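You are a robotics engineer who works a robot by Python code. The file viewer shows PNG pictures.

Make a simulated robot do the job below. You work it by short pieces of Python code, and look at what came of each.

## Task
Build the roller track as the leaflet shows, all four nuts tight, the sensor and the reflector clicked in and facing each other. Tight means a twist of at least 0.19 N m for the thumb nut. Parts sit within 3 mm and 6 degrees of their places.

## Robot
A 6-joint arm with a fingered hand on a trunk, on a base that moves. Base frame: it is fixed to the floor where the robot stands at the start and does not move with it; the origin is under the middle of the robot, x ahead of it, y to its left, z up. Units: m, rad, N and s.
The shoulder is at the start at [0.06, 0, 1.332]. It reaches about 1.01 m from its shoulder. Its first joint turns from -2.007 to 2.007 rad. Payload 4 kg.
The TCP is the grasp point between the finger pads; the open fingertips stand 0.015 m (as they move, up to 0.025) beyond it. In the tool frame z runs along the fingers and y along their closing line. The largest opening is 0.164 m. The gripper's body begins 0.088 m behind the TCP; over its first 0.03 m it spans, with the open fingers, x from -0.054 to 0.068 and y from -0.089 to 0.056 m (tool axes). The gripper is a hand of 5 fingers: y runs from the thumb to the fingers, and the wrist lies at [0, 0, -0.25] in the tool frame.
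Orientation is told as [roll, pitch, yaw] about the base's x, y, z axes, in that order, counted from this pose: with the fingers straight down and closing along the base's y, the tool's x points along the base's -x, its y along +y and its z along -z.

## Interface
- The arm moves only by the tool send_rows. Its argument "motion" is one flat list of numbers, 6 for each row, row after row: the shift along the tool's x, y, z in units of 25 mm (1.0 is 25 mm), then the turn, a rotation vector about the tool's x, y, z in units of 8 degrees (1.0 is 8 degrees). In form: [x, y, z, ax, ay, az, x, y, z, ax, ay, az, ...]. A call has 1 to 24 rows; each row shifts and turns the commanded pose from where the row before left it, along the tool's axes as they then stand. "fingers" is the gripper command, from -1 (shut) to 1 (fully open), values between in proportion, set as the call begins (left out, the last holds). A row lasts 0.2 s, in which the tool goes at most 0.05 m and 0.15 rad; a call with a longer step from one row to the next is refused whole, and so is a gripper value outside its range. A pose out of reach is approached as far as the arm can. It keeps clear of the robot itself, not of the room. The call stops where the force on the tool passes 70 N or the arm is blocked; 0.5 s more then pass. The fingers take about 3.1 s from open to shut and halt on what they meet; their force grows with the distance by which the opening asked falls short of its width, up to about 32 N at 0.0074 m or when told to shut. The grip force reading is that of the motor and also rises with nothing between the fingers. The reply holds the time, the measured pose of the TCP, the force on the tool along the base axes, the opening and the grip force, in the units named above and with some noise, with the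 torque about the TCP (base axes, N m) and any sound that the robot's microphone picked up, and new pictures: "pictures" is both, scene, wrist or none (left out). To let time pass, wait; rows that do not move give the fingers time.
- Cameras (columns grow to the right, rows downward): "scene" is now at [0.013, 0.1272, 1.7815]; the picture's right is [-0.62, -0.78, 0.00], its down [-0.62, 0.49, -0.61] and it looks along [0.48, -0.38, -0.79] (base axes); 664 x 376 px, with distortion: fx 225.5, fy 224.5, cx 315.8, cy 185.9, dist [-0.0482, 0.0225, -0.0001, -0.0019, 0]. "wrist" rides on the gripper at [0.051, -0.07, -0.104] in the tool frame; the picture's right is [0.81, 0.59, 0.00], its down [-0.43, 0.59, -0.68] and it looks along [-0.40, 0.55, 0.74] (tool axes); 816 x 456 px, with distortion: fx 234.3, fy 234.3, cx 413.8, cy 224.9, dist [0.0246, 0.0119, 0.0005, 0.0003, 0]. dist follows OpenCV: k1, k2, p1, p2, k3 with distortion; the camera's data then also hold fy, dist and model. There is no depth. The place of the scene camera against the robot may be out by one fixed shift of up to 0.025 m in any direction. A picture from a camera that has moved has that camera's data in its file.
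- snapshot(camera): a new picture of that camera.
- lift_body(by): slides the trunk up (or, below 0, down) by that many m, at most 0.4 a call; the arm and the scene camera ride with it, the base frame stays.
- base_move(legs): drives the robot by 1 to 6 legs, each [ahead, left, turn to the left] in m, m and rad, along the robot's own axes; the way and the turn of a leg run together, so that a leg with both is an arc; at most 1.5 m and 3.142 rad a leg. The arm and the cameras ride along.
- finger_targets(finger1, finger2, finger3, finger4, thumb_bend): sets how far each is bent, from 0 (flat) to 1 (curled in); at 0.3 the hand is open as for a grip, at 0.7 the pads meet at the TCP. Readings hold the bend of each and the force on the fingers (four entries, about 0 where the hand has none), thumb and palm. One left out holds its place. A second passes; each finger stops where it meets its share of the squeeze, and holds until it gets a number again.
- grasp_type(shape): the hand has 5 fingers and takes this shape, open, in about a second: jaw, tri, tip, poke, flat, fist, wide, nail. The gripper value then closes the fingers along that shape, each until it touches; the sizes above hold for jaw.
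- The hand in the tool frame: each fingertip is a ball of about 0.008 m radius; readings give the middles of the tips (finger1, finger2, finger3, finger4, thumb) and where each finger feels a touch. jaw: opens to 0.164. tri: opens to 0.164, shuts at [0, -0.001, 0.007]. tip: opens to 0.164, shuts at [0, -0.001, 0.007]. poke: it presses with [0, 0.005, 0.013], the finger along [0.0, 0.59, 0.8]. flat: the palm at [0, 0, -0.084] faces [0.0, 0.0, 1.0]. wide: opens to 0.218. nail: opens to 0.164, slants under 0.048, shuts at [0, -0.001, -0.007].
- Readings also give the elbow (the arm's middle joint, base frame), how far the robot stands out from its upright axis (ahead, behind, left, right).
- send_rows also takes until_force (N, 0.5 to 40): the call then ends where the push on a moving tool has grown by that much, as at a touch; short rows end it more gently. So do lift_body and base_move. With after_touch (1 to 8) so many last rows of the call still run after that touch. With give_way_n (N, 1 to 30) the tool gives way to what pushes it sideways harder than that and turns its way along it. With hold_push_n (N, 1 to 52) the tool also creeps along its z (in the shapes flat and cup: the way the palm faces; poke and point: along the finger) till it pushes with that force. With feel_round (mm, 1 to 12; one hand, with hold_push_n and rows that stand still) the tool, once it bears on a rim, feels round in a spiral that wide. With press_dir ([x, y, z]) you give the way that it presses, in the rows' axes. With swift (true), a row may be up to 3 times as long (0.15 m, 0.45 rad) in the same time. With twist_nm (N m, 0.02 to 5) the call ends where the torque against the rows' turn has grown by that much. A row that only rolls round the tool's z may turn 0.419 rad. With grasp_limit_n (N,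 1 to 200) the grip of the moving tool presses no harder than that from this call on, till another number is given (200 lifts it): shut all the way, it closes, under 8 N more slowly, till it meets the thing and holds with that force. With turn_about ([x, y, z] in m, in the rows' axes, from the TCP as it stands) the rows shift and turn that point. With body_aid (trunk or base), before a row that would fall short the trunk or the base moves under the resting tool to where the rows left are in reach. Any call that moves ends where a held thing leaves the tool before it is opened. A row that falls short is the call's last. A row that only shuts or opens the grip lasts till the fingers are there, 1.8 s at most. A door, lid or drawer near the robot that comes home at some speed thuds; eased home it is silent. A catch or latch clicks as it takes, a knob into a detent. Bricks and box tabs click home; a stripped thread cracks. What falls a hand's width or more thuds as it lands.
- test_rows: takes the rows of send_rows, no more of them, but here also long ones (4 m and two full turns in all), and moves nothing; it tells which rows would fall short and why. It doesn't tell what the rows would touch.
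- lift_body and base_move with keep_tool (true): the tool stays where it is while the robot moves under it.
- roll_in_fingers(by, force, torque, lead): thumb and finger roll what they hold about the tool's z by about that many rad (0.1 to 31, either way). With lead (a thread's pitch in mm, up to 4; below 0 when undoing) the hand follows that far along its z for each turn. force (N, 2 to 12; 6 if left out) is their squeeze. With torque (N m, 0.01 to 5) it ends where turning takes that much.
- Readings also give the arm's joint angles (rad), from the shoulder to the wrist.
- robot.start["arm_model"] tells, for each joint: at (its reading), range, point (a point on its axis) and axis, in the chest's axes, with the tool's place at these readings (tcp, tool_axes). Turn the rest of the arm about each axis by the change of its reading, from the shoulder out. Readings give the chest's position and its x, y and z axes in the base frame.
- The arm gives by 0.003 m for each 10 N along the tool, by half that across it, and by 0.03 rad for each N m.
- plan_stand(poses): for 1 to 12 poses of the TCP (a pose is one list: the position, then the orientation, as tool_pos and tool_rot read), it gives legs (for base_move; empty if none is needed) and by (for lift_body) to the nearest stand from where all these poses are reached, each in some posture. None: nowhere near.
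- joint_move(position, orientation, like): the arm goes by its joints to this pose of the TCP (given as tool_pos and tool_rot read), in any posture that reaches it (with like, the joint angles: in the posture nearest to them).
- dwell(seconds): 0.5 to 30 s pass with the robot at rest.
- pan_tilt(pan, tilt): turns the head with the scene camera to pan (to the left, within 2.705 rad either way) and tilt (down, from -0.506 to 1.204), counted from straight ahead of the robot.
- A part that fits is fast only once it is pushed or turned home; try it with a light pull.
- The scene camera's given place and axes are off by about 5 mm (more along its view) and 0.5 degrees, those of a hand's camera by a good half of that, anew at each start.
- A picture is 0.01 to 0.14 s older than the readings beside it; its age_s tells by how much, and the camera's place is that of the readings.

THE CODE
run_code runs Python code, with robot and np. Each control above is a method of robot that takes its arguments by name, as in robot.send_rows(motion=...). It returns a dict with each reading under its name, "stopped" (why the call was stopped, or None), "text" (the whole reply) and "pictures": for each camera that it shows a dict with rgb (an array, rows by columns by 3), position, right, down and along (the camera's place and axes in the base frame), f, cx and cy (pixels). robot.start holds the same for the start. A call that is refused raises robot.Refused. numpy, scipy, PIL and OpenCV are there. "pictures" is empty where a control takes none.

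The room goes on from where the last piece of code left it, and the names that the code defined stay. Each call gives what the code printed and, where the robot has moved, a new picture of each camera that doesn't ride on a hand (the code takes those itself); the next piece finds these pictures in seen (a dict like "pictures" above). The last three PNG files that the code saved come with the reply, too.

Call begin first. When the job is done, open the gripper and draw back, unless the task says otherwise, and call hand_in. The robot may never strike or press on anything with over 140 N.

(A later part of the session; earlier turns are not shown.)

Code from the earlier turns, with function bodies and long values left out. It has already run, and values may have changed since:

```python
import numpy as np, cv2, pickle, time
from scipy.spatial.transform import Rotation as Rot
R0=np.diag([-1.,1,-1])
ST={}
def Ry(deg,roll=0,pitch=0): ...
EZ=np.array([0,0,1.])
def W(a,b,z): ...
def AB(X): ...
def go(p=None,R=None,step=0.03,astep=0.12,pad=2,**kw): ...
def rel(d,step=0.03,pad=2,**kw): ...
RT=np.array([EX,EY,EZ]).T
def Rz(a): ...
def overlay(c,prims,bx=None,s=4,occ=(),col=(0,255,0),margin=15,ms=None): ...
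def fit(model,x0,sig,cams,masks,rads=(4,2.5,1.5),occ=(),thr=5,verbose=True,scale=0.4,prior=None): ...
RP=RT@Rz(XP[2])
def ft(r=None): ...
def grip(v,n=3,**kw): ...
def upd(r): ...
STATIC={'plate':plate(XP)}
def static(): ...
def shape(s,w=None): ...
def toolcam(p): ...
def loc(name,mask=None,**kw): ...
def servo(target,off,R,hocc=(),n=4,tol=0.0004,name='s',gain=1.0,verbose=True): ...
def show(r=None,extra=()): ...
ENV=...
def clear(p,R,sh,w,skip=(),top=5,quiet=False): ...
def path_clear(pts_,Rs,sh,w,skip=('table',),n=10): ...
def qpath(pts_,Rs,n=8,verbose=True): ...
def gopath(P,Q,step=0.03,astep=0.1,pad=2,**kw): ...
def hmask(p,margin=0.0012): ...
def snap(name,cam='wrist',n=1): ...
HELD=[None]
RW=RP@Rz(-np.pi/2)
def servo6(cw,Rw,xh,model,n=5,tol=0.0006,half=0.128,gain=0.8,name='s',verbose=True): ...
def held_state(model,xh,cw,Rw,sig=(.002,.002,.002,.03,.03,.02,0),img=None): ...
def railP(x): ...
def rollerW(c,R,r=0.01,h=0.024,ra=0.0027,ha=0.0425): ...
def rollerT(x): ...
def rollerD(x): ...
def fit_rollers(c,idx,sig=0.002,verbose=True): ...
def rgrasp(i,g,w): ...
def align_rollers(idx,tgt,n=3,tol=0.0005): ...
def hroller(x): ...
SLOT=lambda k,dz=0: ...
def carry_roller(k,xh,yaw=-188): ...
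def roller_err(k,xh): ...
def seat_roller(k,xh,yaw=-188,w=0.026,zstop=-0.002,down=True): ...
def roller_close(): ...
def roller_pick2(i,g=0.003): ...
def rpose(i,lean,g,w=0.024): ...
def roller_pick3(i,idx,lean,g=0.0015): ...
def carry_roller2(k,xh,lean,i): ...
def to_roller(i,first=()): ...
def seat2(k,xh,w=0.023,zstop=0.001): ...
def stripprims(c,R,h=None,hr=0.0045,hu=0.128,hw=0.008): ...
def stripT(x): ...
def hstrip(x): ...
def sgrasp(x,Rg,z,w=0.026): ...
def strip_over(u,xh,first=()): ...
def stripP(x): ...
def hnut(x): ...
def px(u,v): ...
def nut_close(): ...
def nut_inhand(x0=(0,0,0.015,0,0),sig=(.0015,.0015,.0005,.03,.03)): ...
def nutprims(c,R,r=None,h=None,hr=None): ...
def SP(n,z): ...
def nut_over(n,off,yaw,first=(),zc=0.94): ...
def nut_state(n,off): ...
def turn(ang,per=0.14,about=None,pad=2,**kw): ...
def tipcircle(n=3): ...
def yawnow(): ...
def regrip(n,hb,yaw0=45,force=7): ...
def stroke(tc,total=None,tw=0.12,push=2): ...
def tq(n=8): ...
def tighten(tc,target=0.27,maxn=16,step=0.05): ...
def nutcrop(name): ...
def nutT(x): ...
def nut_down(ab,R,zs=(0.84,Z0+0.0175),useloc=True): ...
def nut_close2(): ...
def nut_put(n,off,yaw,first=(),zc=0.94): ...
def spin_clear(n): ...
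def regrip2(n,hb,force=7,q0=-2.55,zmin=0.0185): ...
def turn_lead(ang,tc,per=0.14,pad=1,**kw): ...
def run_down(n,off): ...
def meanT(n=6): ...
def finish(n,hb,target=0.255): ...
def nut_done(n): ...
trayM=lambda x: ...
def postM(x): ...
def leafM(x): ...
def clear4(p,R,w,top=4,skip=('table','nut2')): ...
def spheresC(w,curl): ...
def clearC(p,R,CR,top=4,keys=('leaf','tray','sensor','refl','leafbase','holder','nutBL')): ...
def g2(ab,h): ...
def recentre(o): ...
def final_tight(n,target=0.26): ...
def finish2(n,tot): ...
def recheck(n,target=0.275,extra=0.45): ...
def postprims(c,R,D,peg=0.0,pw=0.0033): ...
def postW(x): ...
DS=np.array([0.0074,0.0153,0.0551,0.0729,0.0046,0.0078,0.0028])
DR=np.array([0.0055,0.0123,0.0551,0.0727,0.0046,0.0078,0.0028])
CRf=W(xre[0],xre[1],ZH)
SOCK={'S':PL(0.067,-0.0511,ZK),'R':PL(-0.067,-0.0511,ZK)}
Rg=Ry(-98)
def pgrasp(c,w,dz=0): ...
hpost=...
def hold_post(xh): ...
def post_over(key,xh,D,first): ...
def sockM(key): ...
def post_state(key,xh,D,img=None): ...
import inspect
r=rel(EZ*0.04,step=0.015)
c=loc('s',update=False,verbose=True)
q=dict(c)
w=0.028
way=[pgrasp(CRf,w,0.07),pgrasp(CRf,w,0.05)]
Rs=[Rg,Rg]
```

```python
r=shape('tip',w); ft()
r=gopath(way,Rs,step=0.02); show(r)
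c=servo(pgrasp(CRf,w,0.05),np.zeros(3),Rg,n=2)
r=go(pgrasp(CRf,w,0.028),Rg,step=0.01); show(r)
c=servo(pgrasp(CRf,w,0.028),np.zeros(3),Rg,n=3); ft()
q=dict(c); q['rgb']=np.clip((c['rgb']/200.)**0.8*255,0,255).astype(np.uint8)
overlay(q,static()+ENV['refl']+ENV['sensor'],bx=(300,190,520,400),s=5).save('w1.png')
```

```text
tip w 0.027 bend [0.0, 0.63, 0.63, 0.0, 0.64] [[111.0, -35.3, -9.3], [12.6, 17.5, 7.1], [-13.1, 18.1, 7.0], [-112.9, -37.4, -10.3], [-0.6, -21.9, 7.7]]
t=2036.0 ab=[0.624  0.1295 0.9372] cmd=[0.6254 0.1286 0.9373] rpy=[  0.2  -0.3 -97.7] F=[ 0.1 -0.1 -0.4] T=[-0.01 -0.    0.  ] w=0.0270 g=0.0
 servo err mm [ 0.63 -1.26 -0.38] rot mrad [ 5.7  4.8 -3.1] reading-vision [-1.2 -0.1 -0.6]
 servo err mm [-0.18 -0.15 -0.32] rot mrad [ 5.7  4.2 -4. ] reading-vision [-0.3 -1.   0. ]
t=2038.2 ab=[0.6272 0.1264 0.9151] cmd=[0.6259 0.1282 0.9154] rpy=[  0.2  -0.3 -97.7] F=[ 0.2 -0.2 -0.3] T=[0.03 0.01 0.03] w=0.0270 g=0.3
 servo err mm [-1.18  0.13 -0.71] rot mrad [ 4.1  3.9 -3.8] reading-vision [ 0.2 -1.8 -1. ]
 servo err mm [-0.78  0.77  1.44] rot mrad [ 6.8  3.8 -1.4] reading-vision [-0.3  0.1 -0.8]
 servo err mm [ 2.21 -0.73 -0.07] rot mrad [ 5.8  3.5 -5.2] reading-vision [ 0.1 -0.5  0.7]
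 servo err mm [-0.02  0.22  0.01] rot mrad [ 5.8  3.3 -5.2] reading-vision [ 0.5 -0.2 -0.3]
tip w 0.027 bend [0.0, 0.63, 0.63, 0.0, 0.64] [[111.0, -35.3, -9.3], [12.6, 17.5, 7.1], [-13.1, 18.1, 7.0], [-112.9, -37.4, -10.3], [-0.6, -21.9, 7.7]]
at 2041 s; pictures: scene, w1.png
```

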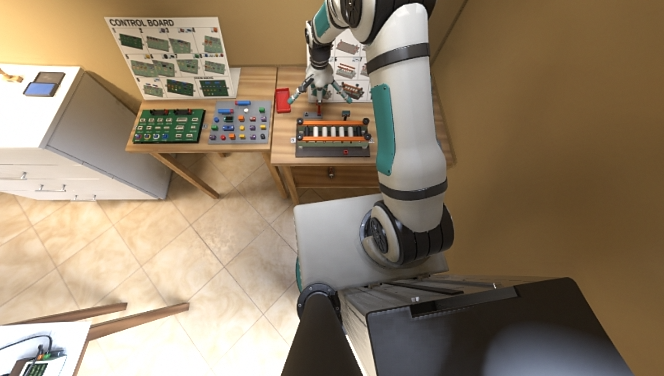

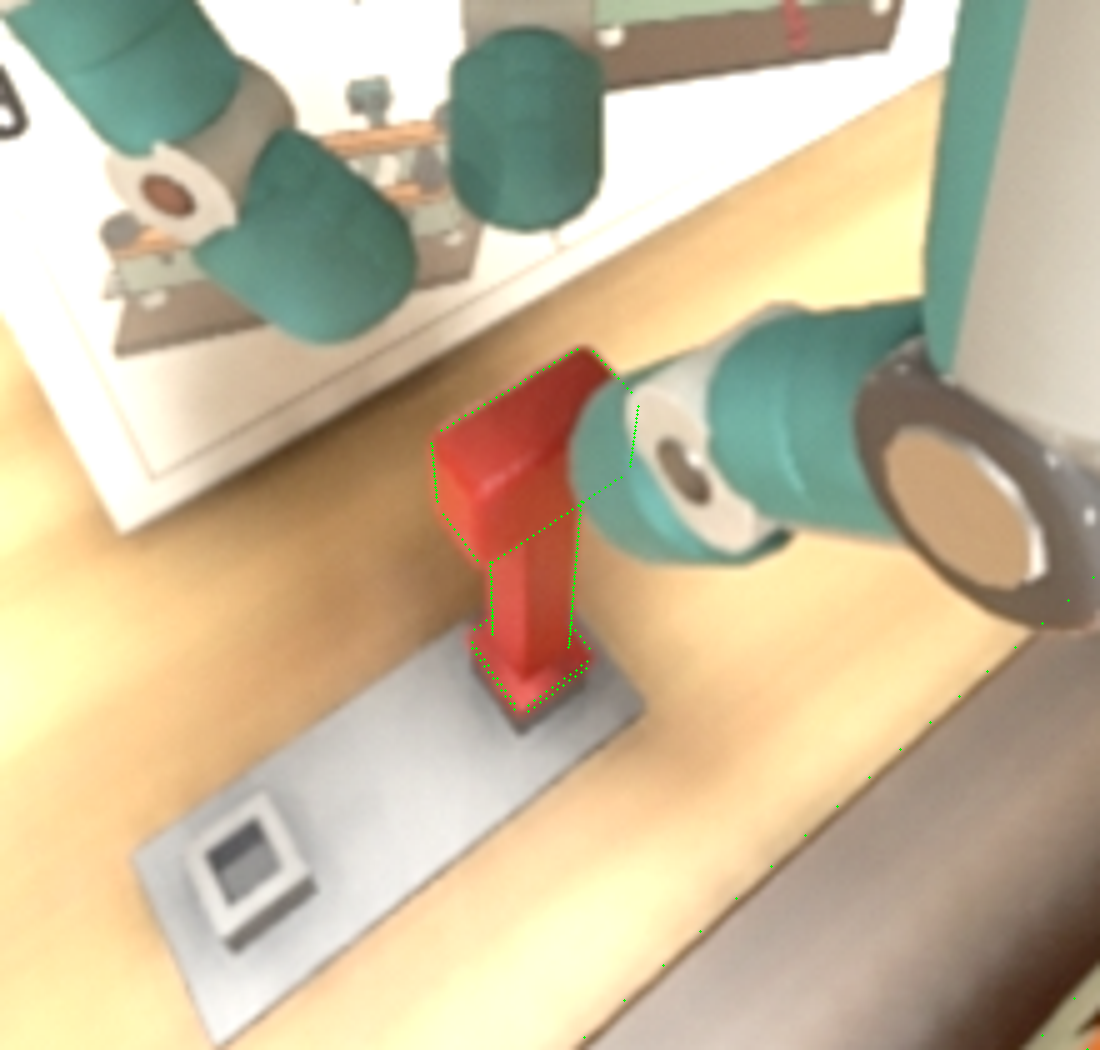

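```python
r=go(pgrasp(CRf,w),Rg,step=0.006,until_force=2); show(r)
c=servo(pgrasp(CRf,0.012),np.zeros(3),Rg,n=4,gain=0.7); ft(); show(extra=['finger forces'])
q=dict(c); q['rgb']=np.clip((c['rgb']/200.)**0.8*255,0,255).astype(np.uint8)
overlay(q,static()+ENV['refl']+ENV['sensor'],bx=(320,190,500,380),s=6).save('w1.png')
```

```text
t=2042.6 ab=[0.6256 0.1261 0.8875] cmd=[0.6258 0.1282 0.8874] rpy=[  0.    0.1 -97.8] F=[-0.1 -0.4 -0. ] T=[ 0.03 -0.03  0.01] w=0.0270 g=0.2
 servo err mm [-1.04  1.57  0.33] rot mrad [-0.9  1.1 -5. ] reading-vision [-0.5 -0.6  0.4]
 servo err mm [ 0.29 -0.27  0.16] rot mrad [-1.5  1.2 -6.4] reading-vision [ 0.7 -1.3  1. ]
tip w 0.027 bend [0.0, 0.63, 0.63, 0.0, 0.64] [[111.0, -35.3, -9.3], [12.6, 17.5, 7.1], [-13.1, 18.1, 7.0], [-112.9, -37.4, -10.3], [-0.6, -21.9, 7.7]]
t=2043.5 ab=[0.6255 0.1273 0.8883] cmd=[0.6248 0.1286 0.8872] rpy=[  0.1   0.1 -97.7] F=[ 0.  -0.2  0. ] T=[ 0.06 -0.03 -0.02] w=0.0270 g=0.0 | finger forces: [0.0, 0.0, 0.2, 0.0, 0.1, 0.0]
at 2044 s; pictures: scene, w1.png
```

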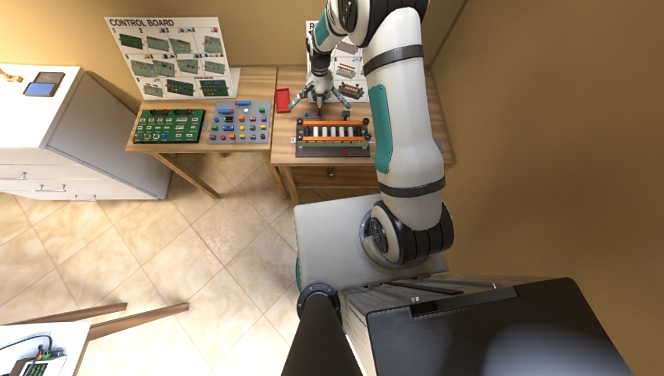

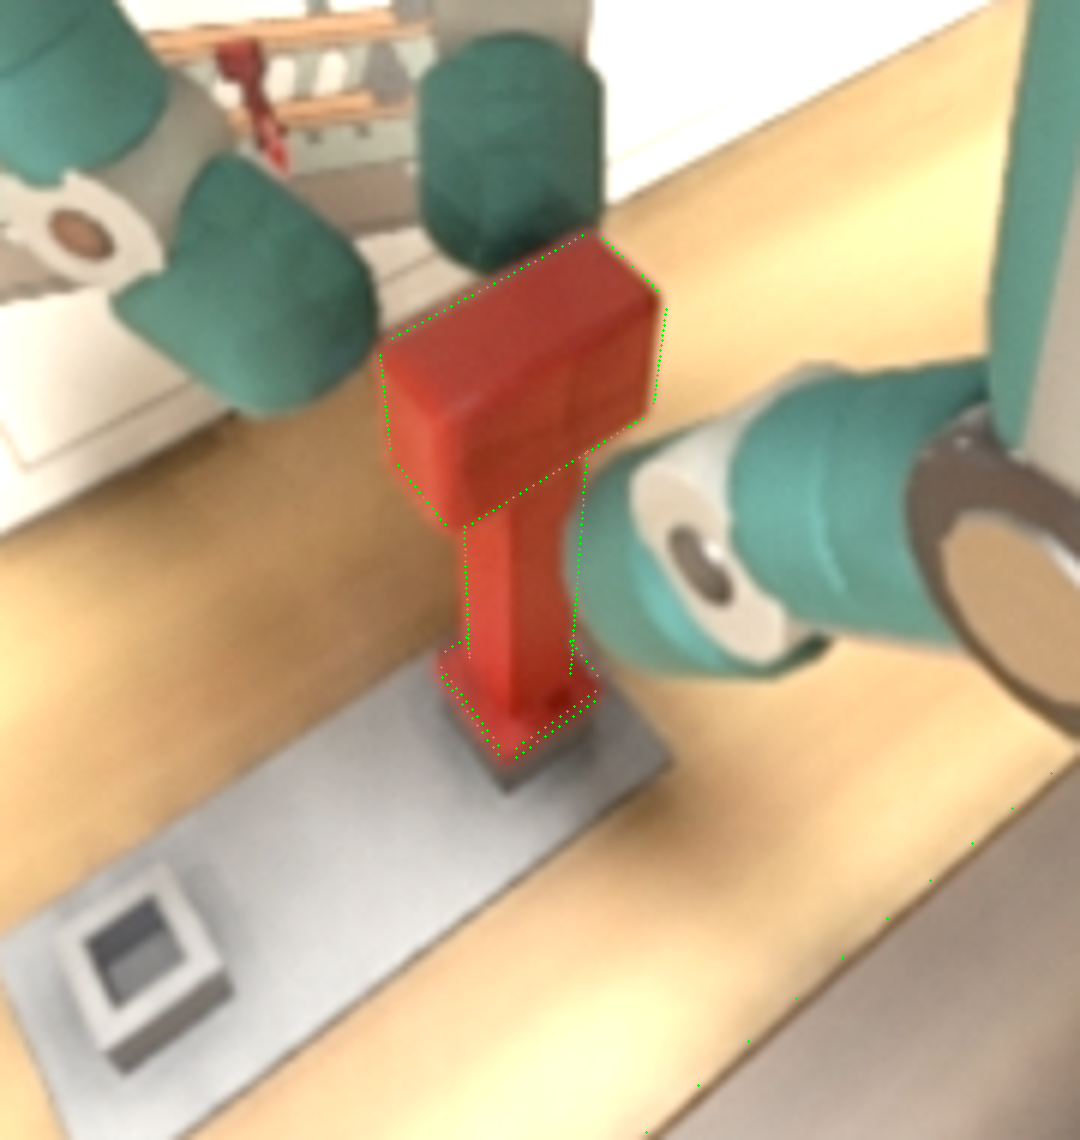

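```python
TP,TR=c['TP'],c['TR']
x0=np.r_[TR.T@(CRf-TP),Rot.from_matrix(TR.T@(RT@Rz(-np.pi/2))@R0.T).as_rotvec()]; print(np.round(x0*1000,1))
r=grip(-1,n=8,grasp_limit_n=14); show(r,['finger forces','touch']); ft()
p=snap('g',n=3)
xh=fit(hpost(DR),x0,[.001,.001,.0004,.01,.01,.02],[toolcam(p)],[hmask(p)],thr=3,rads=(3,2,1.5)); print(np.round(xh*1000,1))
if r['grip_force']>8:
    r=rel(EZ*0.018,step=0.003,until_force=5); show(r,['finger forces'])
    if not r['stopped']:
        r=rel(EZ*0.015,step=0.005); show(r,['finger forces'])
p=snap('g',n=3); t=toolcam(p)
xh=fit(hpost(DR),xh,[.001,.001,.0004,.01,.01,.02],[t],[hmask(p)],thr=3,rads=(3,2,1.5)); print(np.round(xh*1000,1))
overlay(t,hpost(DR)(xh),bx=(320,190,500,380),s=6).save('w1.png')
```

```text
[-0.4 -1.1 71.3  1.2 -1.5  6.4]
t=2046.1 ab=[0.6255 0.1273 0.8882] cmd=[0.6248 0.1286 0.8872] rpy=[  0.1   0.1 -97.7] F=[ 0.1 -0.1  0. ] T=[-0.01 -0.    0.01] w=0.0101 g=14.1 | finger forces: [0.0, 8.1, 7.8, 0.0, 14.8, 0.1] | touch: [None, [0.0073, 0.0062, 0.006], [-0.007, 0.0057, 0.0059], None, [0.0005, -0.0066, 0.0059]]
tip w 0.0101 bend [0.2, 0.68, 0.68, 0.24, 0.68] [[95.1, -31.4, 3.1], [7.1, 9.9, 6.8], [-6.4, 10.4, 6.3], [-93.0, -29.9, 4.0], [-1.0, -11.5, 5.5]]
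fit [ 0.0002 -0.0006  0.0709  0.0086  0.0037 -0.0002] sd(mm) [ 0.14  0.19  0.37  3.69  3.37 12.96] n 115 med 0.32
[ 0.2 -0.6 70.9  8.6  3.7 -0.2]
t=2048.1 ab=[0.6262 0.1291 0.9062] cmd=[0.6249 0.1286 0.9053] rpy=[  0.1   0.1 -97.7] F=[ 0.2 -0.1  0.1] T=[ 0.    0.   -0.01] w=0.0098 g=14.2 | finger forces: [0.1, 7.8, 8.3, 0.1, 15.3, 0.0]
t=2049.5 ab=[0.6246 0.1276 0.9221] cmd=[0.6249 0.1286 0.9204] rpy=[  0.1   0.1 -97.7] F=[ 0.1  0.1 -0.1] T=[ 0.01  0.   -0.01] w=0.0097 g=14.3 | finger forces: [0.0, 7.8, 8.6, 0.0, 15.7, 0.0]
fit [ 0.0009 -0.0009  0.0707  0.0023  0.0087  0.0026] sd(mm) [ 0.15  0.18  0.37  3.54  3.1  12.75] n 115 med 0.29
[ 0.9 -0.9 70.7  2.3  8.7  2.6]
at 2050 s; pictures: scene, w1.png
```

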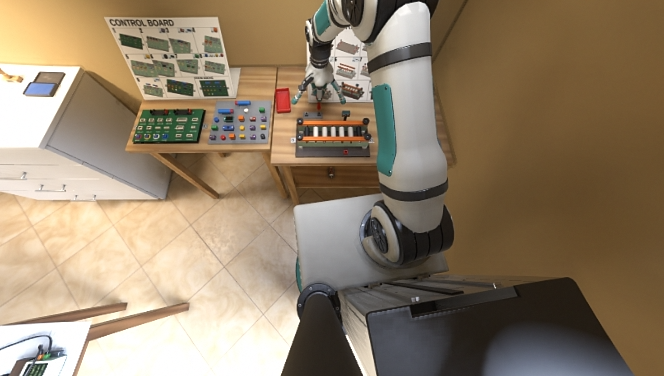

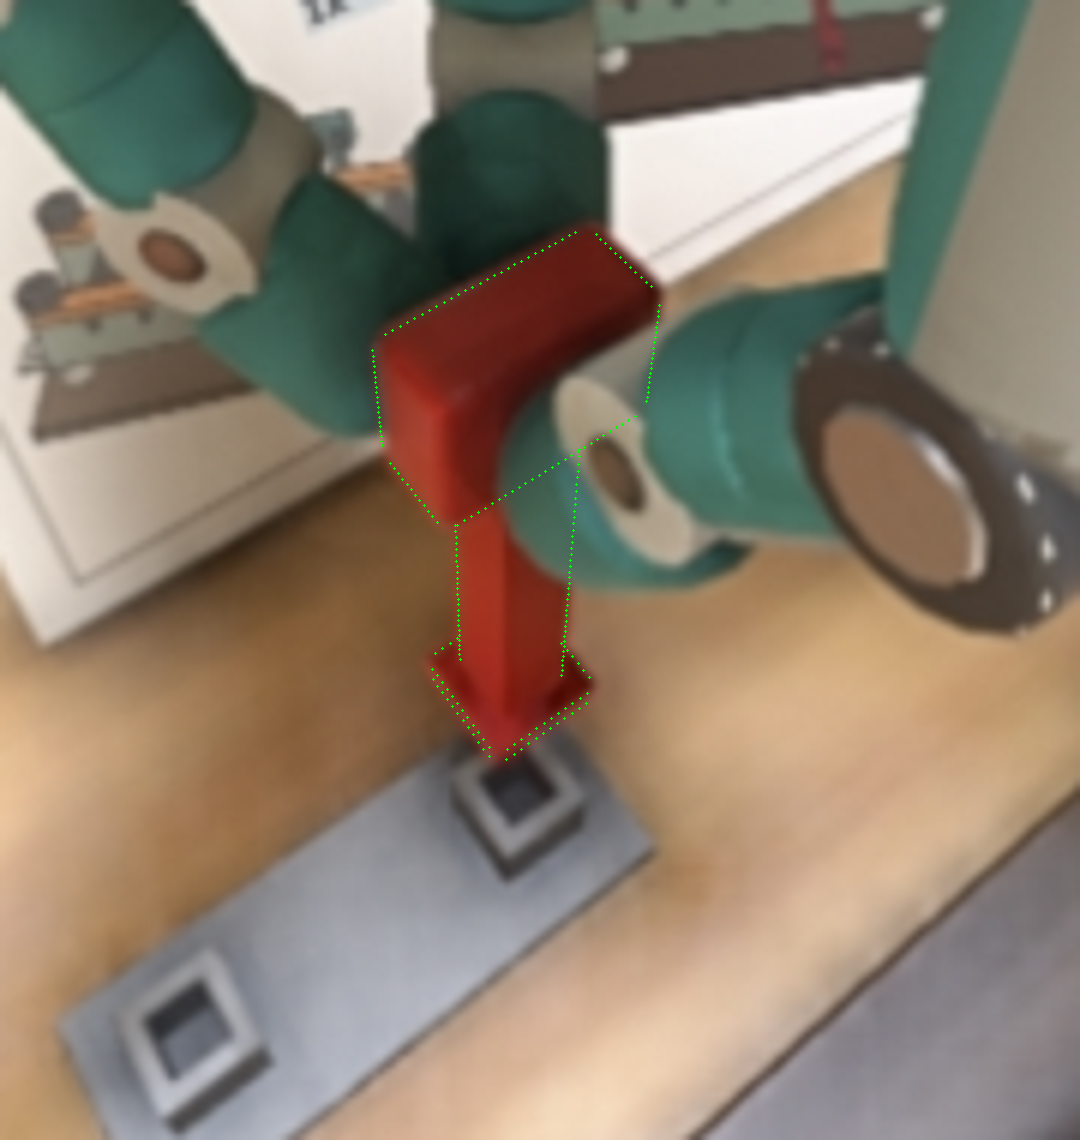

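```python
ENV.pop('refl',None)
r=rel(EZ*0.03,step=0.01); show(r)
r=robot.finger_targets(finger1=0.0,finger4=0.0); upd(r); show(r,['finger forces']); ft(r)
if r['grip_force']>8:
    xh2=post_over('R',xh,DR,[(W(0.624,0.128,0.99),Rg),(W(0.50,0.10,0.99),Rg)])
    print(xh2)
```

```text
t=2050.8 ab=[0.6255 0.1295 0.9508] cmd=[0.6249 0.1287 0.9505] rpy=[  0.1   0.1 -97.8] F=[ 0.1 -0.2  0.1] T=[-0.01 -0.02 -0.02] w=0.0097 g=14.3
t=2051.8 ab=[0.6254 0.1295 0.9508] cmd=[0.6249 0.1287 0.9505] rpy=[  0.1   0.1 -97.7] F=[-0.1  0.3 -0.2] T=[-0.03  0.01  0.02] w=0.0818 g=15.7 | finger forces: [0.0, 8.0, 7.8, 0.0, 15.6, 0.0]
fingers w 0.0818 bend [0.2, 0.68, 0.68, 0.15, 0.68] [[95.1, -31.4, 3.1], [8.1, 10.1, 6.6], [-7.6, 10.3, 6.5], [-102.9, -33.8, -3.0], [0.4, -12.5, 7.0]]
q end [-0.01  0.36  2.33 -0.02  0.45  0.16] min|q6| 0.45 max|q5| 0.02 margin 0.23 err 0.0000
path [('plate', 7.0), ('railF', 11.8), ('stripF', 11.8), ('slot4', 17.1), ('slot5', 17.3)]
t=2057.8 ab=[0.4308 0.0241 0.9124] cmd=[0.4311 0.0236 0.9124] rpy=[ -0.1  -0.3 -97.6] F=[-0.4  0.5 -0.1] T=[-0.    0.03  0.  ] w=0.0826 g=16.0 | finger forces: [0.0, 7.9, 7.9, 0.0, 15.5, 0.1]
fit [ 0.0008 -0.0005  0.0705 -0.0058  0.0115  0.0026] sd(mm) [0.14 0.17 0.19 4.07 3.29 8.91] n 115 med 0.44
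 ends err mm [-0.  -1.2 -4.1] [-0.2 -1.2 -3.9] rot mrad [-3.7  4.1 -2.7]
 ends err mm [-0.8 -1.1 -1.5] [-1.  -1.2 -1.3] rot mrad [-3.8  4.5 -2.6]
 ends err mm [-0.7  0.8  0.1] [-0.4  0.8 -0.1] rot mrad [3.5 2.5 5.3]
 ends err mm [ 0.5  0.9 -0.1] [ 0.3  0.9 -0.4] rot mrad [ 5.1 -7.1 -2.9]
clear [('stripF', np.float64(10.4)), ('railF', np.float64(18.1)), ('slot4', np.float64(25.7)), ('slot5', np.float64(26.1)), ('nutFR', np.float64(41.6))]
[ 0.0008 -0.0005  0.0705 -0.0058  0.0115  0.0026]
at 2060 s; pictures: scene, w1.png
```

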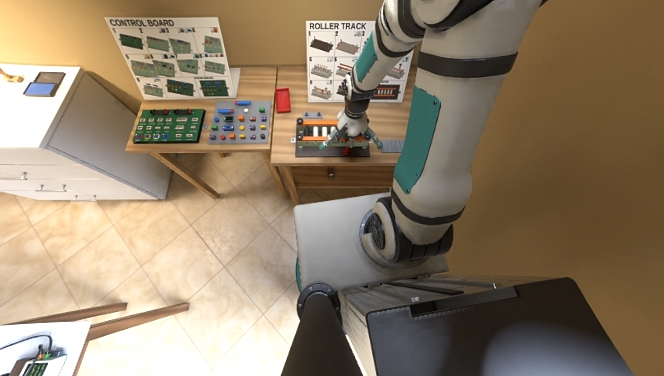

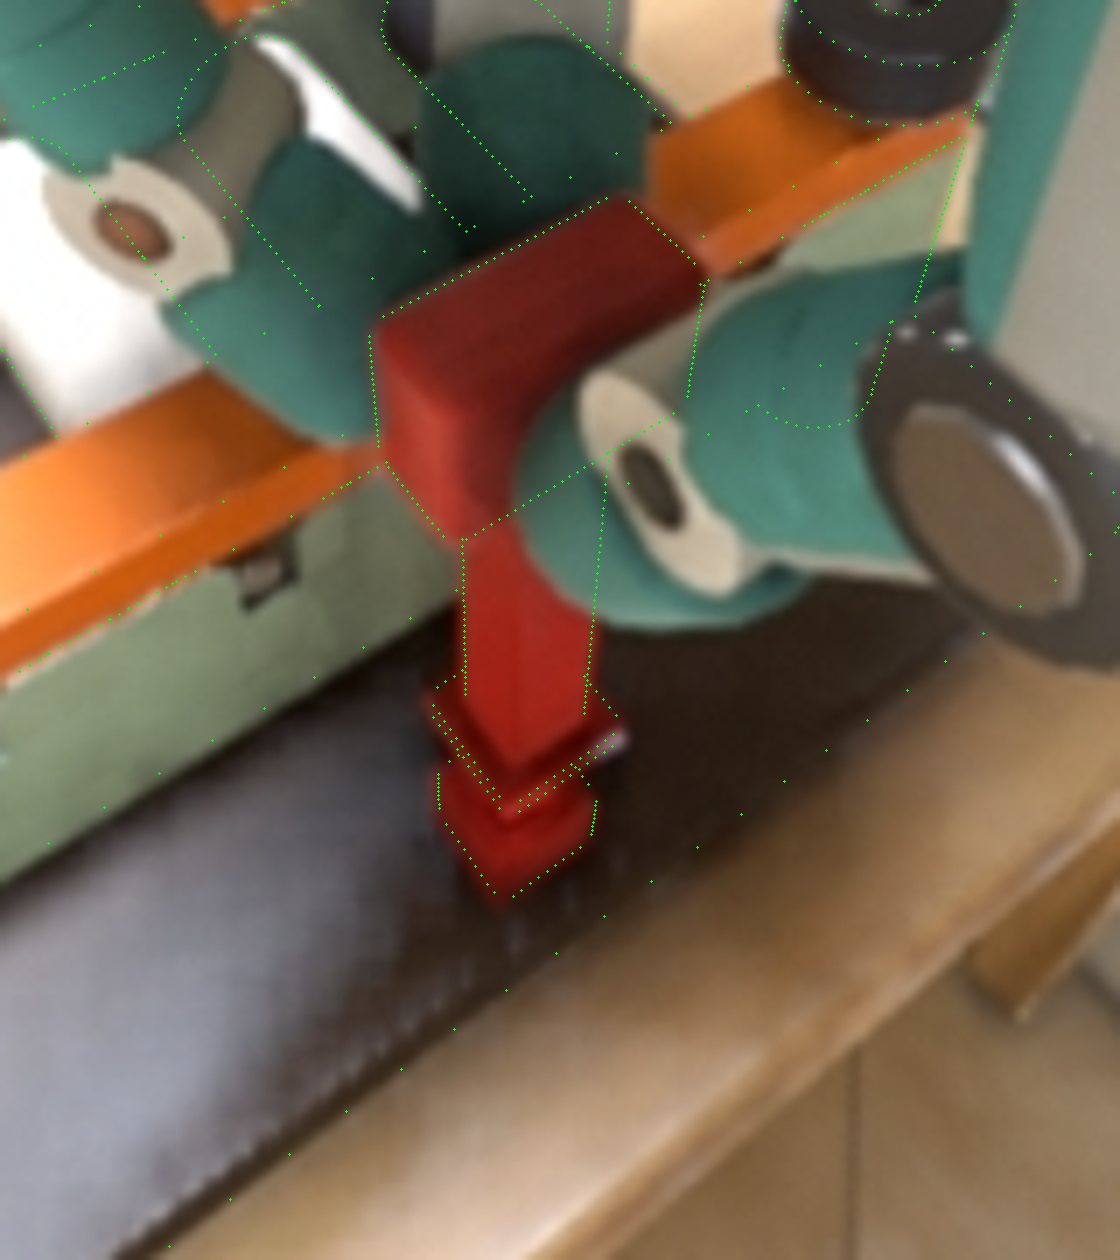

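```python
c=servo(SOCK['R']+EZ*0.0145,xh2[:3],ST['cR'],hpost(DR)(xh2),n=6,tol=0.0004,gain=0.7)
e,x=post_state('R',xh2,DR)
r=rel(-EZ*0.007,step=0.0007,until_force=2.5); show(r,['finger forces'])
e,x=post_state('R',xh2,DR,'w1.png'); print(meanT(3))
```

```text
servo err mm [ 0.39  0.92 -1.72] rot mrad [ 0.1  0.1 -0.1] reading-vision [-0.6 -0.2 -0.5]
 servo err mm [ 0.47 -0.1  -0.86] rot mrad [0.4 0.1 0.4] reading-vision [-1.  -0.5  0.8]
 servo err mm [-0.48  0.05  0.03] rot mrad [-0.5 -0.7 -0.4] reading-vision [ 0.1 -0.5  0.2]
 servo err mm [-0.47  0.04  0.03] rot mrad [-0.4 -0.6 -0.1] reading-vision [-0.  -0.5  0.2]
 servo err mm [ 0.65  0.05 -0.15] rot mrad [ 0.5  0.6 -0.2] reading-vision [-0.7 -0.4  0.9]
 servo err mm [-0.29  0.12 -0.3 ] rot mrad [ 0.2 -0.1  0.2] reading-vision [ 0.1 -1.6  0.7]
 collar rel. socket top mm [ 0.3   0.33 15.27] rot mrad [1.2 2.8 4.9] in hand d [ 0.5  0.  -0.5 -4.3  6.6 -1.9]
t=2067.7 ab=[0.432  0.0241 0.8993] cmd=[0.4323 0.024  0.8994] rpy=[ -0.8  -1.  -97.6] F=[ 0.4  0.1 -0.4] T=[0.05 0.02 0.01] w=0.0827 g=15.3 | finger forces: [0.0, 7.9, 7.9, 0.0, 15.4, 0.1]
 collar rel. socket top mm [ 0.27 -0.14  8.24] rot mrad [-1.9  0.6  3.1] in hand d [ 0.4  0.1 -0.5 -6.8  3.7 -0.2]
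(np.float64(0.023333333333333334), array([-0.1501,  0.3492,  0.5333]), [])
at 2069 s; pictures: scene, w1.png
```

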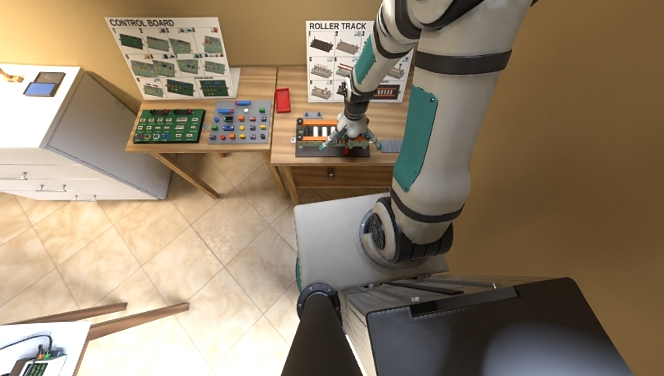

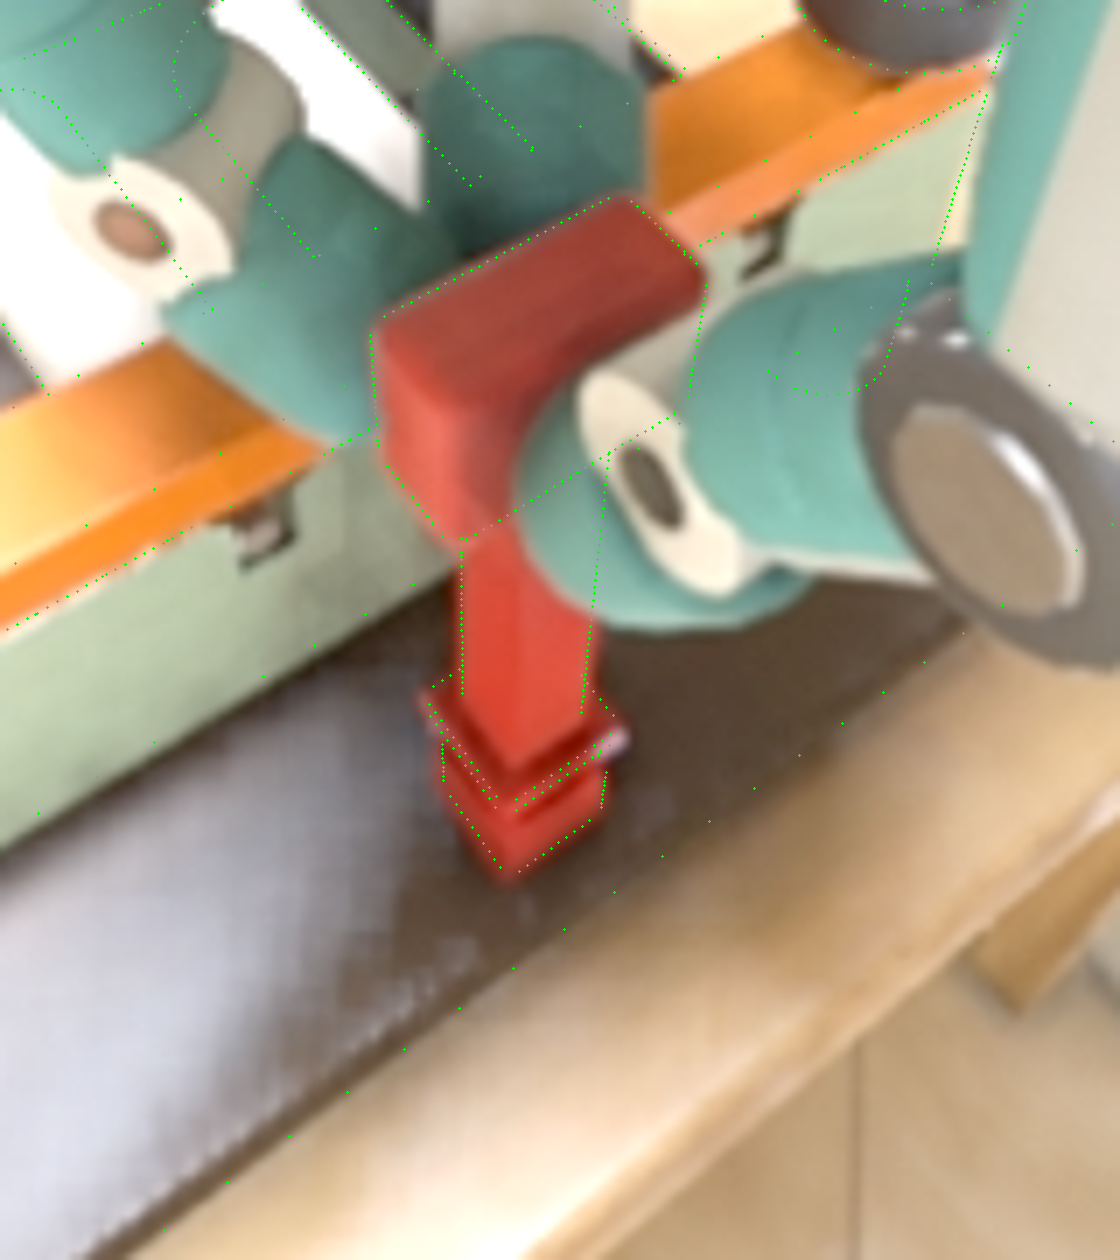

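```python
r=rel(-EZ*0.0065,step=0.0007,until_force=3); show(r,['finger forces'])
e,x=post_state('R',xh2,DR)
if 'heard' not in r and e[2]<0.003:
  for i in range(12):
    r=rel(-EZ*0.0005,pad=2); show(r)
    F=r.get('mean force',r['ft_force'])
    if F[2]>8.5 or r['stopped'] or 'heard' in r: break
e,x=post_state('R',xh2,DR,'w1.png'); print(meanT(3))
```

```text
t=2071.2 ab=[0.4328 0.0234 0.8945] cmd=[0.4323 0.0239 0.893 ] rpy=[ -0.8  -1.  -97.6] F=[-0.3  0.2 -0.3] T=[-0.    0.01  0.02] w=0.0827 g=15.4 | finger forces: [0.0, 8.0, 7.9, 0.0, 15.5, 0.0]
 collar rel. socket top mm [ 0.26 -0.54  2.36] rot mrad [-5.5 -2.9  2.3] in hand d [ 0.3  0.2 -0.4 -9.8 -0.1  0.2]
t=2071.9 ab=[0.4303 0.0222 0.8934] cmd=[0.4321 0.0238 0.8926] rpy=[ -0.8  -1.  -97.6] F=[0.  0.3 0. ] T=[ 0.01 -0.01  0.01] w=0.0827 g=15.7
t=2072.6 ab=[0.4312 0.0213 0.8931] cmd=[0.4321 0.0235 0.8922] rpy=[ -0.8  -1.  -97.6] F=[ 0.1 -0.2  0.1] T=[ 0.02  0.   -0.02] w=0.0827 g=16.0
t=2073.3 ab=[0.4315 0.0223 0.893 ] cmd=[0.432  0.0234 0.8918] rpy=[ -0.8  -1.  -97.6] F=[-0.1  0.2 -0.6] T=[ 0.02 -0.02  0.  ] w=0.0827 g=15.6
t=2074.0 ab=[0.4315 0.0224 0.8926] cmd=[0.4319 0.0233 0.8915] rpy=[ -0.8  -1.  -97.6] F=[-0.4  0.   0.7] T=[0.01 0.01 0.01] w=0.0827 g=16.2
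t=2074.7 ab=[0.4304 0.023  0.891 ] cmd=[0.4318 0.0233 0.891 ] rpy=[ -0.8  -1.  -97.6] F=[ 0.  -0.2  2.2] T=[0.02 0.   0.  ] w=0.0827 g=16.6
t=2075.4 ab=[0.4309 0.023  0.891 ] cmd=[0.4318 0.0233 0.8905] rpy=[ -0.8  -1.  -97.6] F=[-1.1  0.1  3. ] T=[-0.03  0.03  0.02] w=0.0827 g=16.7 | heard: snap
 collar rel. socket top mm [ 0.33 -0.13  0.35] rot mrad [-4.9 -0.4  5.5] in hand d [-0.1  0.3 -0.5 -8.3  0.2 -2.8]
(np.float64(0.0), array([-0.5178,  0.3312,  3.    ]), [])
at 2076 s; pictures: scene, w1.png
```

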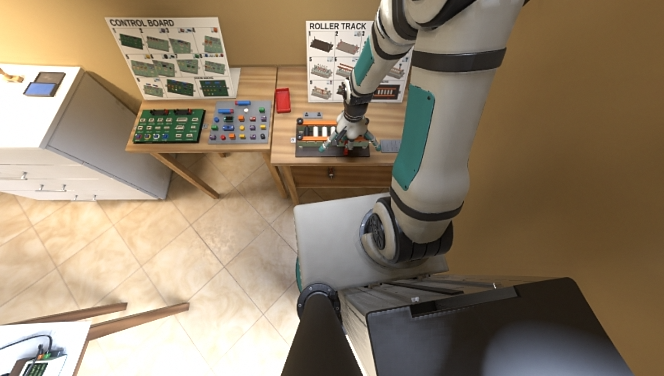

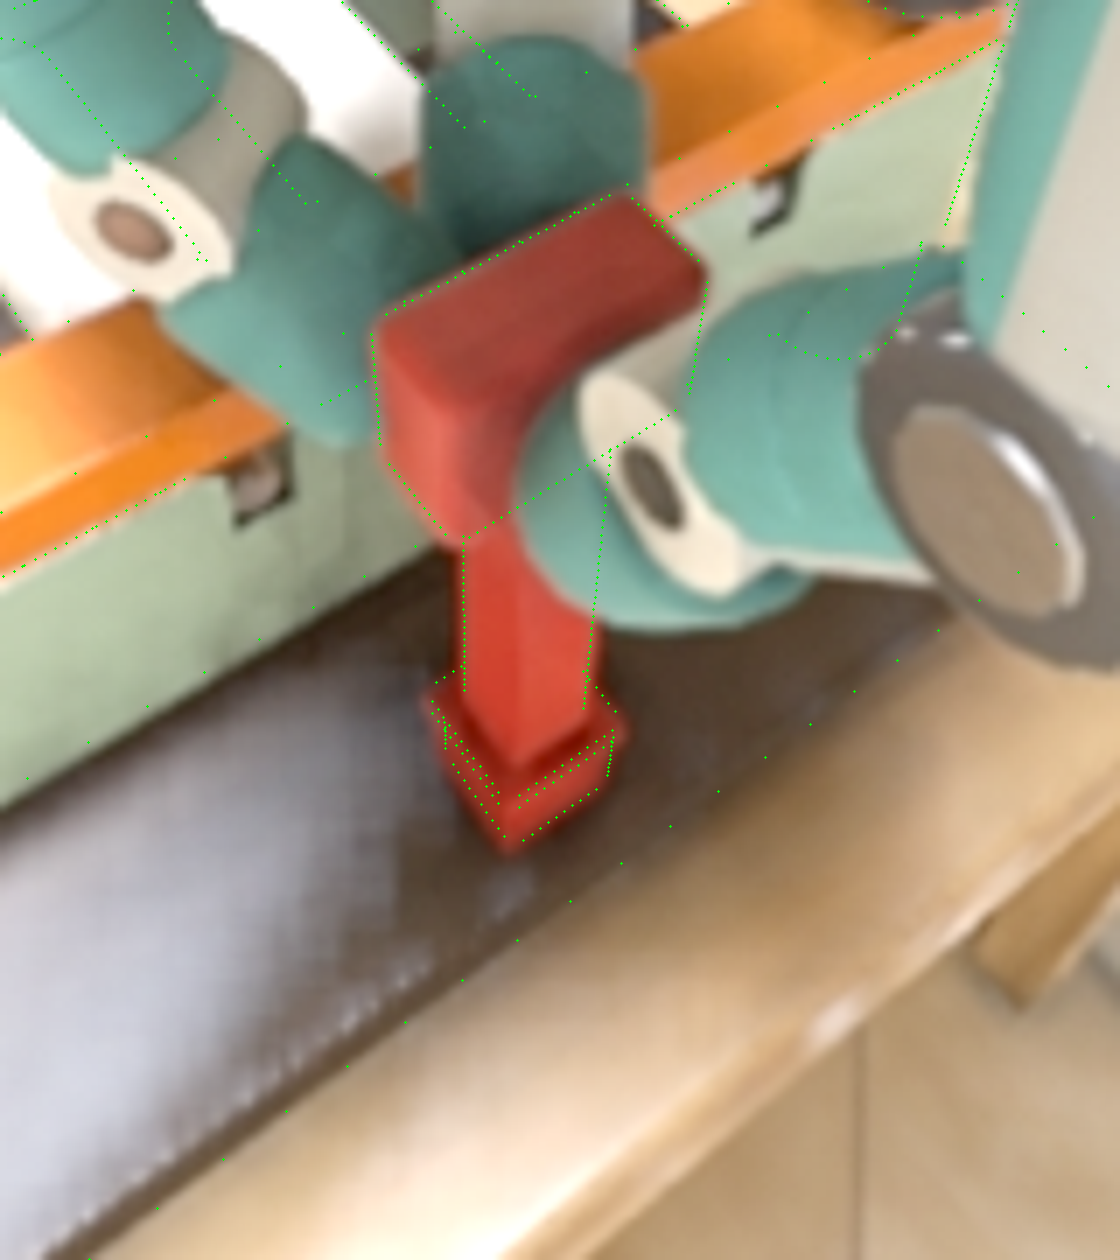

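```python
r=rel(-EZ*0.0005,pad=2); show(r)
ok=False
for i in range(9):
    r=rel(EZ*0.0005,pad=2); show(r)
    F=r.get('mean force',r['ft_force'])
    if F[2]<-2.0: ok=True; break
    if r['stopped'] or 'heard' in r: break
print(meanT(3)); e,x=post_state('R',xh2,DR)
if ok:
    for i in range(4):
        r=rel(-EZ*0.0004,pad=2); show(r)
        F=r.get('mean force',r['ft_force'])
        if F[2]>-0.3: break
    r=robot.finger_targets(finger2=0.63,finger3=0.63,thumb_bend=0.62); upd(r); show(r,['finger forces']); ft(r)
    print(meanT(2))
    if ST['r']['grip_force']<1:
        HELD[0]=None; ENV['refl']=postprims(SOCK['R'],RP,DR)
        r=rel(EZ*0.025,step=0.008,until_force=3); show(r)
        if not r['stopped']: r=rel(EZ*0.04,step=0.015); show(r)
p=snap('s',n=3); c=loc('s',update=False,verbose=True)
q=dict(c); q['rgb']=np.clip((c['rgb']/200.)**0.8*255,0,255).astype(np.uint8)
overlay(q,static()+ENV['refl']+ENV['sensor'],bx=(250,130,560,400),s=4).save('w1.png')
```

```text
t=2077.0 ab=[0.4309 0.0229 0.891 ] cmd=[0.4317 0.0232 0.8901] rpy=[ -0.8  -1.  -97.6] F=[-0.6  0.2  2.7] T=[0.03 0.   0.  ] w=0.0827 g=16.6
t=2077.7 ab=[0.4308 0.023  0.8908] cmd=[0.4317 0.0232 0.8906] rpy=[ -0.8  -1.  -97.6] F=[-0.2 -0.4  4.8] T=[0.04 0.01 0.01] w=0.0827 g=16.5
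t=2078.4 ab=[0.4307 0.0227 0.891 ] cmd=[0.4317 0.0232 0.8911] rpy=[ -0.8  -1.  -97.6] F=[0.1 2.2 2.5] T=[-0.01  0.05 -0.05] w=0.0827 g=17.0
t=2079.1 ab=[0.4322 0.024  0.8924] cmd=[0.4317 0.0232 0.8916] rpy=[ -0.8  -1.  -97.6] F=[-1.2  1.   2.7] T=[-0.02 -0.   -0.02] w=0.0827 g=16.0
t=2079.8 ab=[0.432  0.0238 0.8926] cmd=[0.4317 0.0233 0.8921] rpy=[ -0.8  -1.  -97.6] F=[-0.3  1.9 -0.7] T=[0.02 0.   0.01] w=0.0827 g=15.6
t=2080.5 ab=[0.432  0.0238 0.8926] cmd=[0.4317 0.0233 0.8926] rpy=[ -0.8  -1.  -97.6] F=[-0.5  2.6 -0.6] T=[ 0.02  0.03 -0.02] w=0.0827 g=15.8
t=2081.2 ab=[0.4319 0.0239 0.8929] cmd=[0.4317 0.0233 0.8931] rpy=[ -0.8  -1.  -97.6] F=[ 0.5  2.4 -3.6] T=[0.04 0.02 0.02] w=0.0827 g=14.6
(np.float64(-0.023333333333333334), array([ 0.9471,  1.8835, -4.0667]), [])
 collar rel. socket top mm [ 0.1  -0.06  0.9 ] rot mrad [-6.  -1.1  3.8] in hand d [ 0.2  0.2 -0.4 -8.2 -0.5 -1.5]
t=2082.8 ab=[0.4321 0.0233 0.8927] cmd=[0.4317 0.0233 0.8927] rpy=[ -0.7  -0.9 -97.5] F=[ 0.7  2.7 -4.4] T=[ 0.05  0.02 -0.04] w=0.0827 g=14.7
t=2083.5 ab=[0.4321 0.0232 0.8927] cmd=[0.4317 0.0233 0.8923] rpy=[ -0.7  -0.9 -97.5] F=[ 0.8  3.3 -4.3] T=[ 0.01 -0.01 -0.05] w=0.0827 g=15.0
t=2084.2 ab=[0.432  0.0234 0.8927] cmd=[0.4317 0.0233 0.8919] rpy=[ -0.8  -0.9 -97.6] F=[ 1.2  1.6 -4.2] T=[ 0.04  0.02 -0.01] w=0.0827 g=15.3
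t=2084.9 ab=[0.4318 0.0236 0.8925] cmd=[0.4317 0.0233 0.8915] rpy=[ -0.6  -0.9 -97.6] F=[ 2.6  1.2 -1.9] T=[ 0.01  0.04 -0.04] w=0.0827 g=15.3
t=2086.2 ab=[0.4314 0.0225 0.8935] cmd=[0.4317 0.0233 0.8915] rpy=[ -0.8  -0.9 -97.6] F=[ 0.8 -0.1 -0.4] T=[-0.    0.01  0.03] w=0.0890 g=0.1 | finger forces: [0.0, 0.0, 0.0, 0.0, 0.1, 0.0]
fingers w 0.089 bend [0.14, 0.63, 0.64, 0.0, 0.62] [[102.9, -33.2, -1.3], [13.1, 18.0, 5.7], [-13.1, 16.9, 5.9], [-111.4, -36.4, -10.9], [-0.2, -24.9, 7.0]]
(np.float64(0.0), array([-0.8139, -0.3164, -0.4   ]), [])
t=2088.8 ab=[0.4333 0.0237 0.9158] cmd=[0.4319 0.0234 0.9164] rpy=[ -0.8  -0.9 -97.6] F=[0.1 0.1 0.2] T=[-0.04 -0.01 -0.02] w=0.0986 g=0.0
t=2089.9 ab=[0.432  0.0216 0.9587] cmd=[0.4319 0.0231 0.9567] rpy=[ -0.6  -0.9 -97.7] F=[-0.2 -0.1  0.3] T=[-0.03  0.02  0.  ] w=0.0986 g=0.0
loc s TP [0.4316 0.0224 0.959 ] -cmd [-0.4 -0.7  2.3] rot [ 0.9 -2.6  1.1] sd [0.14 0.19 0.16 1.23 1.14 0.84] n 693 med 0.24
at 2090 s; pictures: scene, w1.png
```

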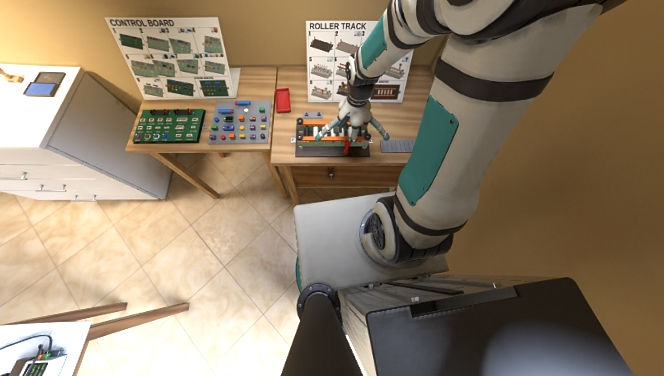

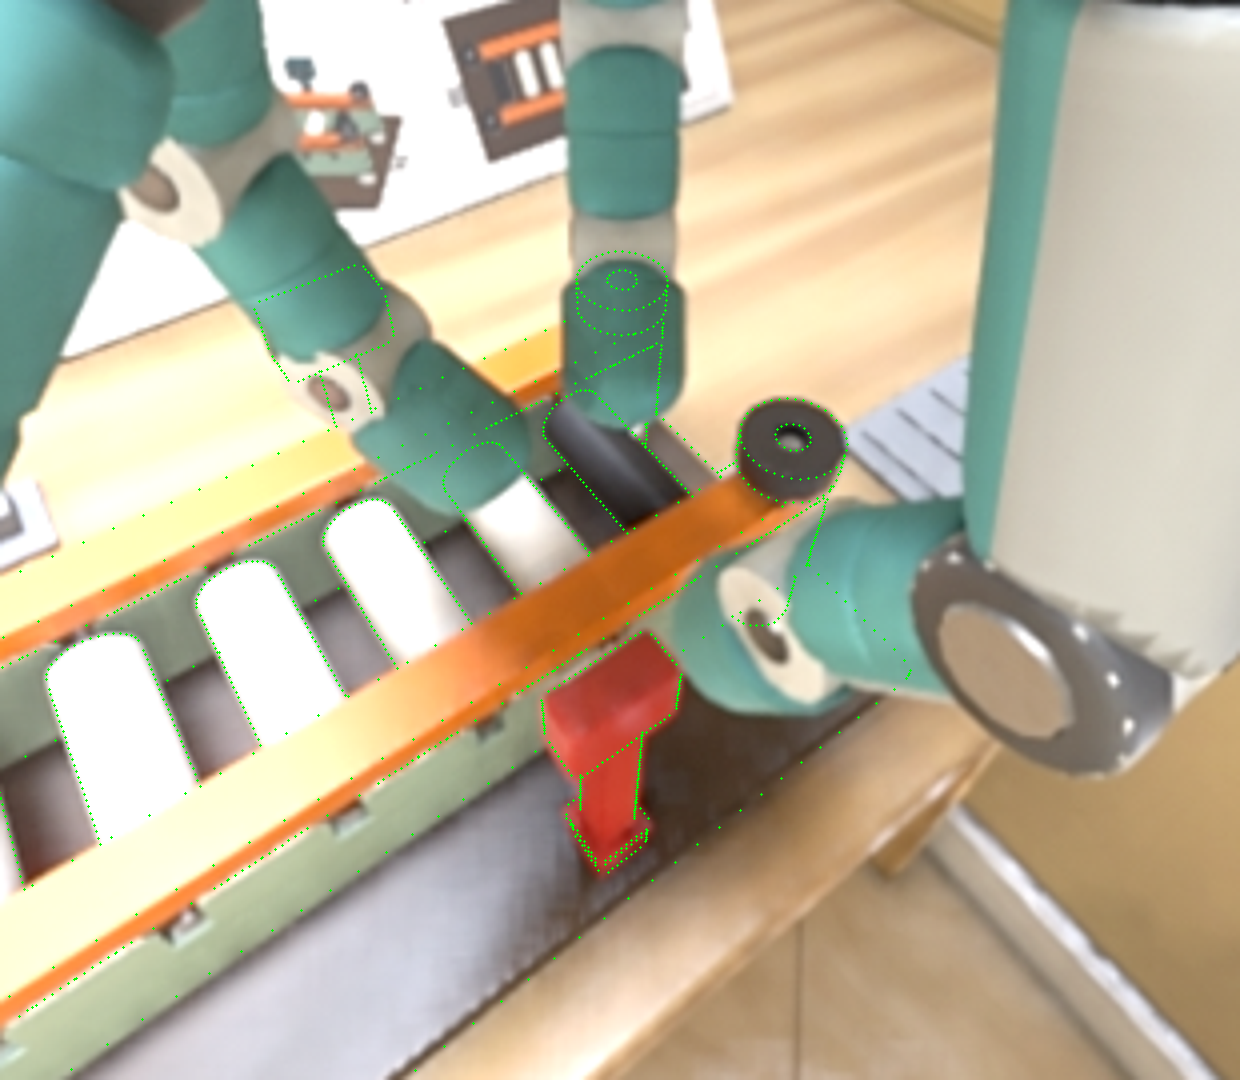

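```python
r=rel(EZ*0.02); r=shape('wide'); ft()
way=[W(0.46,0.075,0.975),W(0.47,0.075,0.945)]; Rs=[Ry(-62)]*2
if qpath(way,Rs) and path_clear(way,Rs,'now',0)>0.02:
    r=gopath(way,Rs,step=0.02); show(r)
p=snap('f',n=4); c=loc('f',update=False,verbose=True)
from PIL import Image
Image.fromarray(np.asarray(c['rgb']).astype(np.uint8)).resize((1632,912),Image.LANCZOS).save('w.png')
overlay(c,static()+ENV['refl']+ENV['sensor'],bx=(170,130,660,456),s=3).save('w1.png')
```

```text
wide w 0.1784 bend [0.0, 0.11, 0.11, 0.0, 0.34] [[112.1, -35.7, -11.0], [66.7, 92.7, -6.9], [-65.9, 91.9, -7.2], [-111.4, -36.4, -10.9], [0.5, -108.6, -6.2]]
q end [-0.11  0.37  2.18  0.    0.59 -0.38] min|q6| 0.59 max|q5| 0.02 margin 0.27 err 0.0000
path [('sensor', 61.2), ('nutBL', 62.5), ('refl', 63.8), ('nutBR', 65.5), ('nutFL', 67.8)]
t=2094.0 ab=[0.4695 0.0741 0.9455] cmd=[0.4699 0.0748 0.9451] rpy=[  0.1   0.1 -62.2] F=[ 0.4 -0.2  0.2] T=[0.01 0.   0.01] w=0.2179 g=0.0
loc f TP [0.4692 0.075  0.9454] -cmd [-0.6  0.3  0.3] rot [ 1.8 -3.2 -0.1] sd [0.11 0.13 0.09 0.91 0.94 0.53] n 1126 med 0.29
at 2094 s; pictures: scene, w.png, w1.png
```

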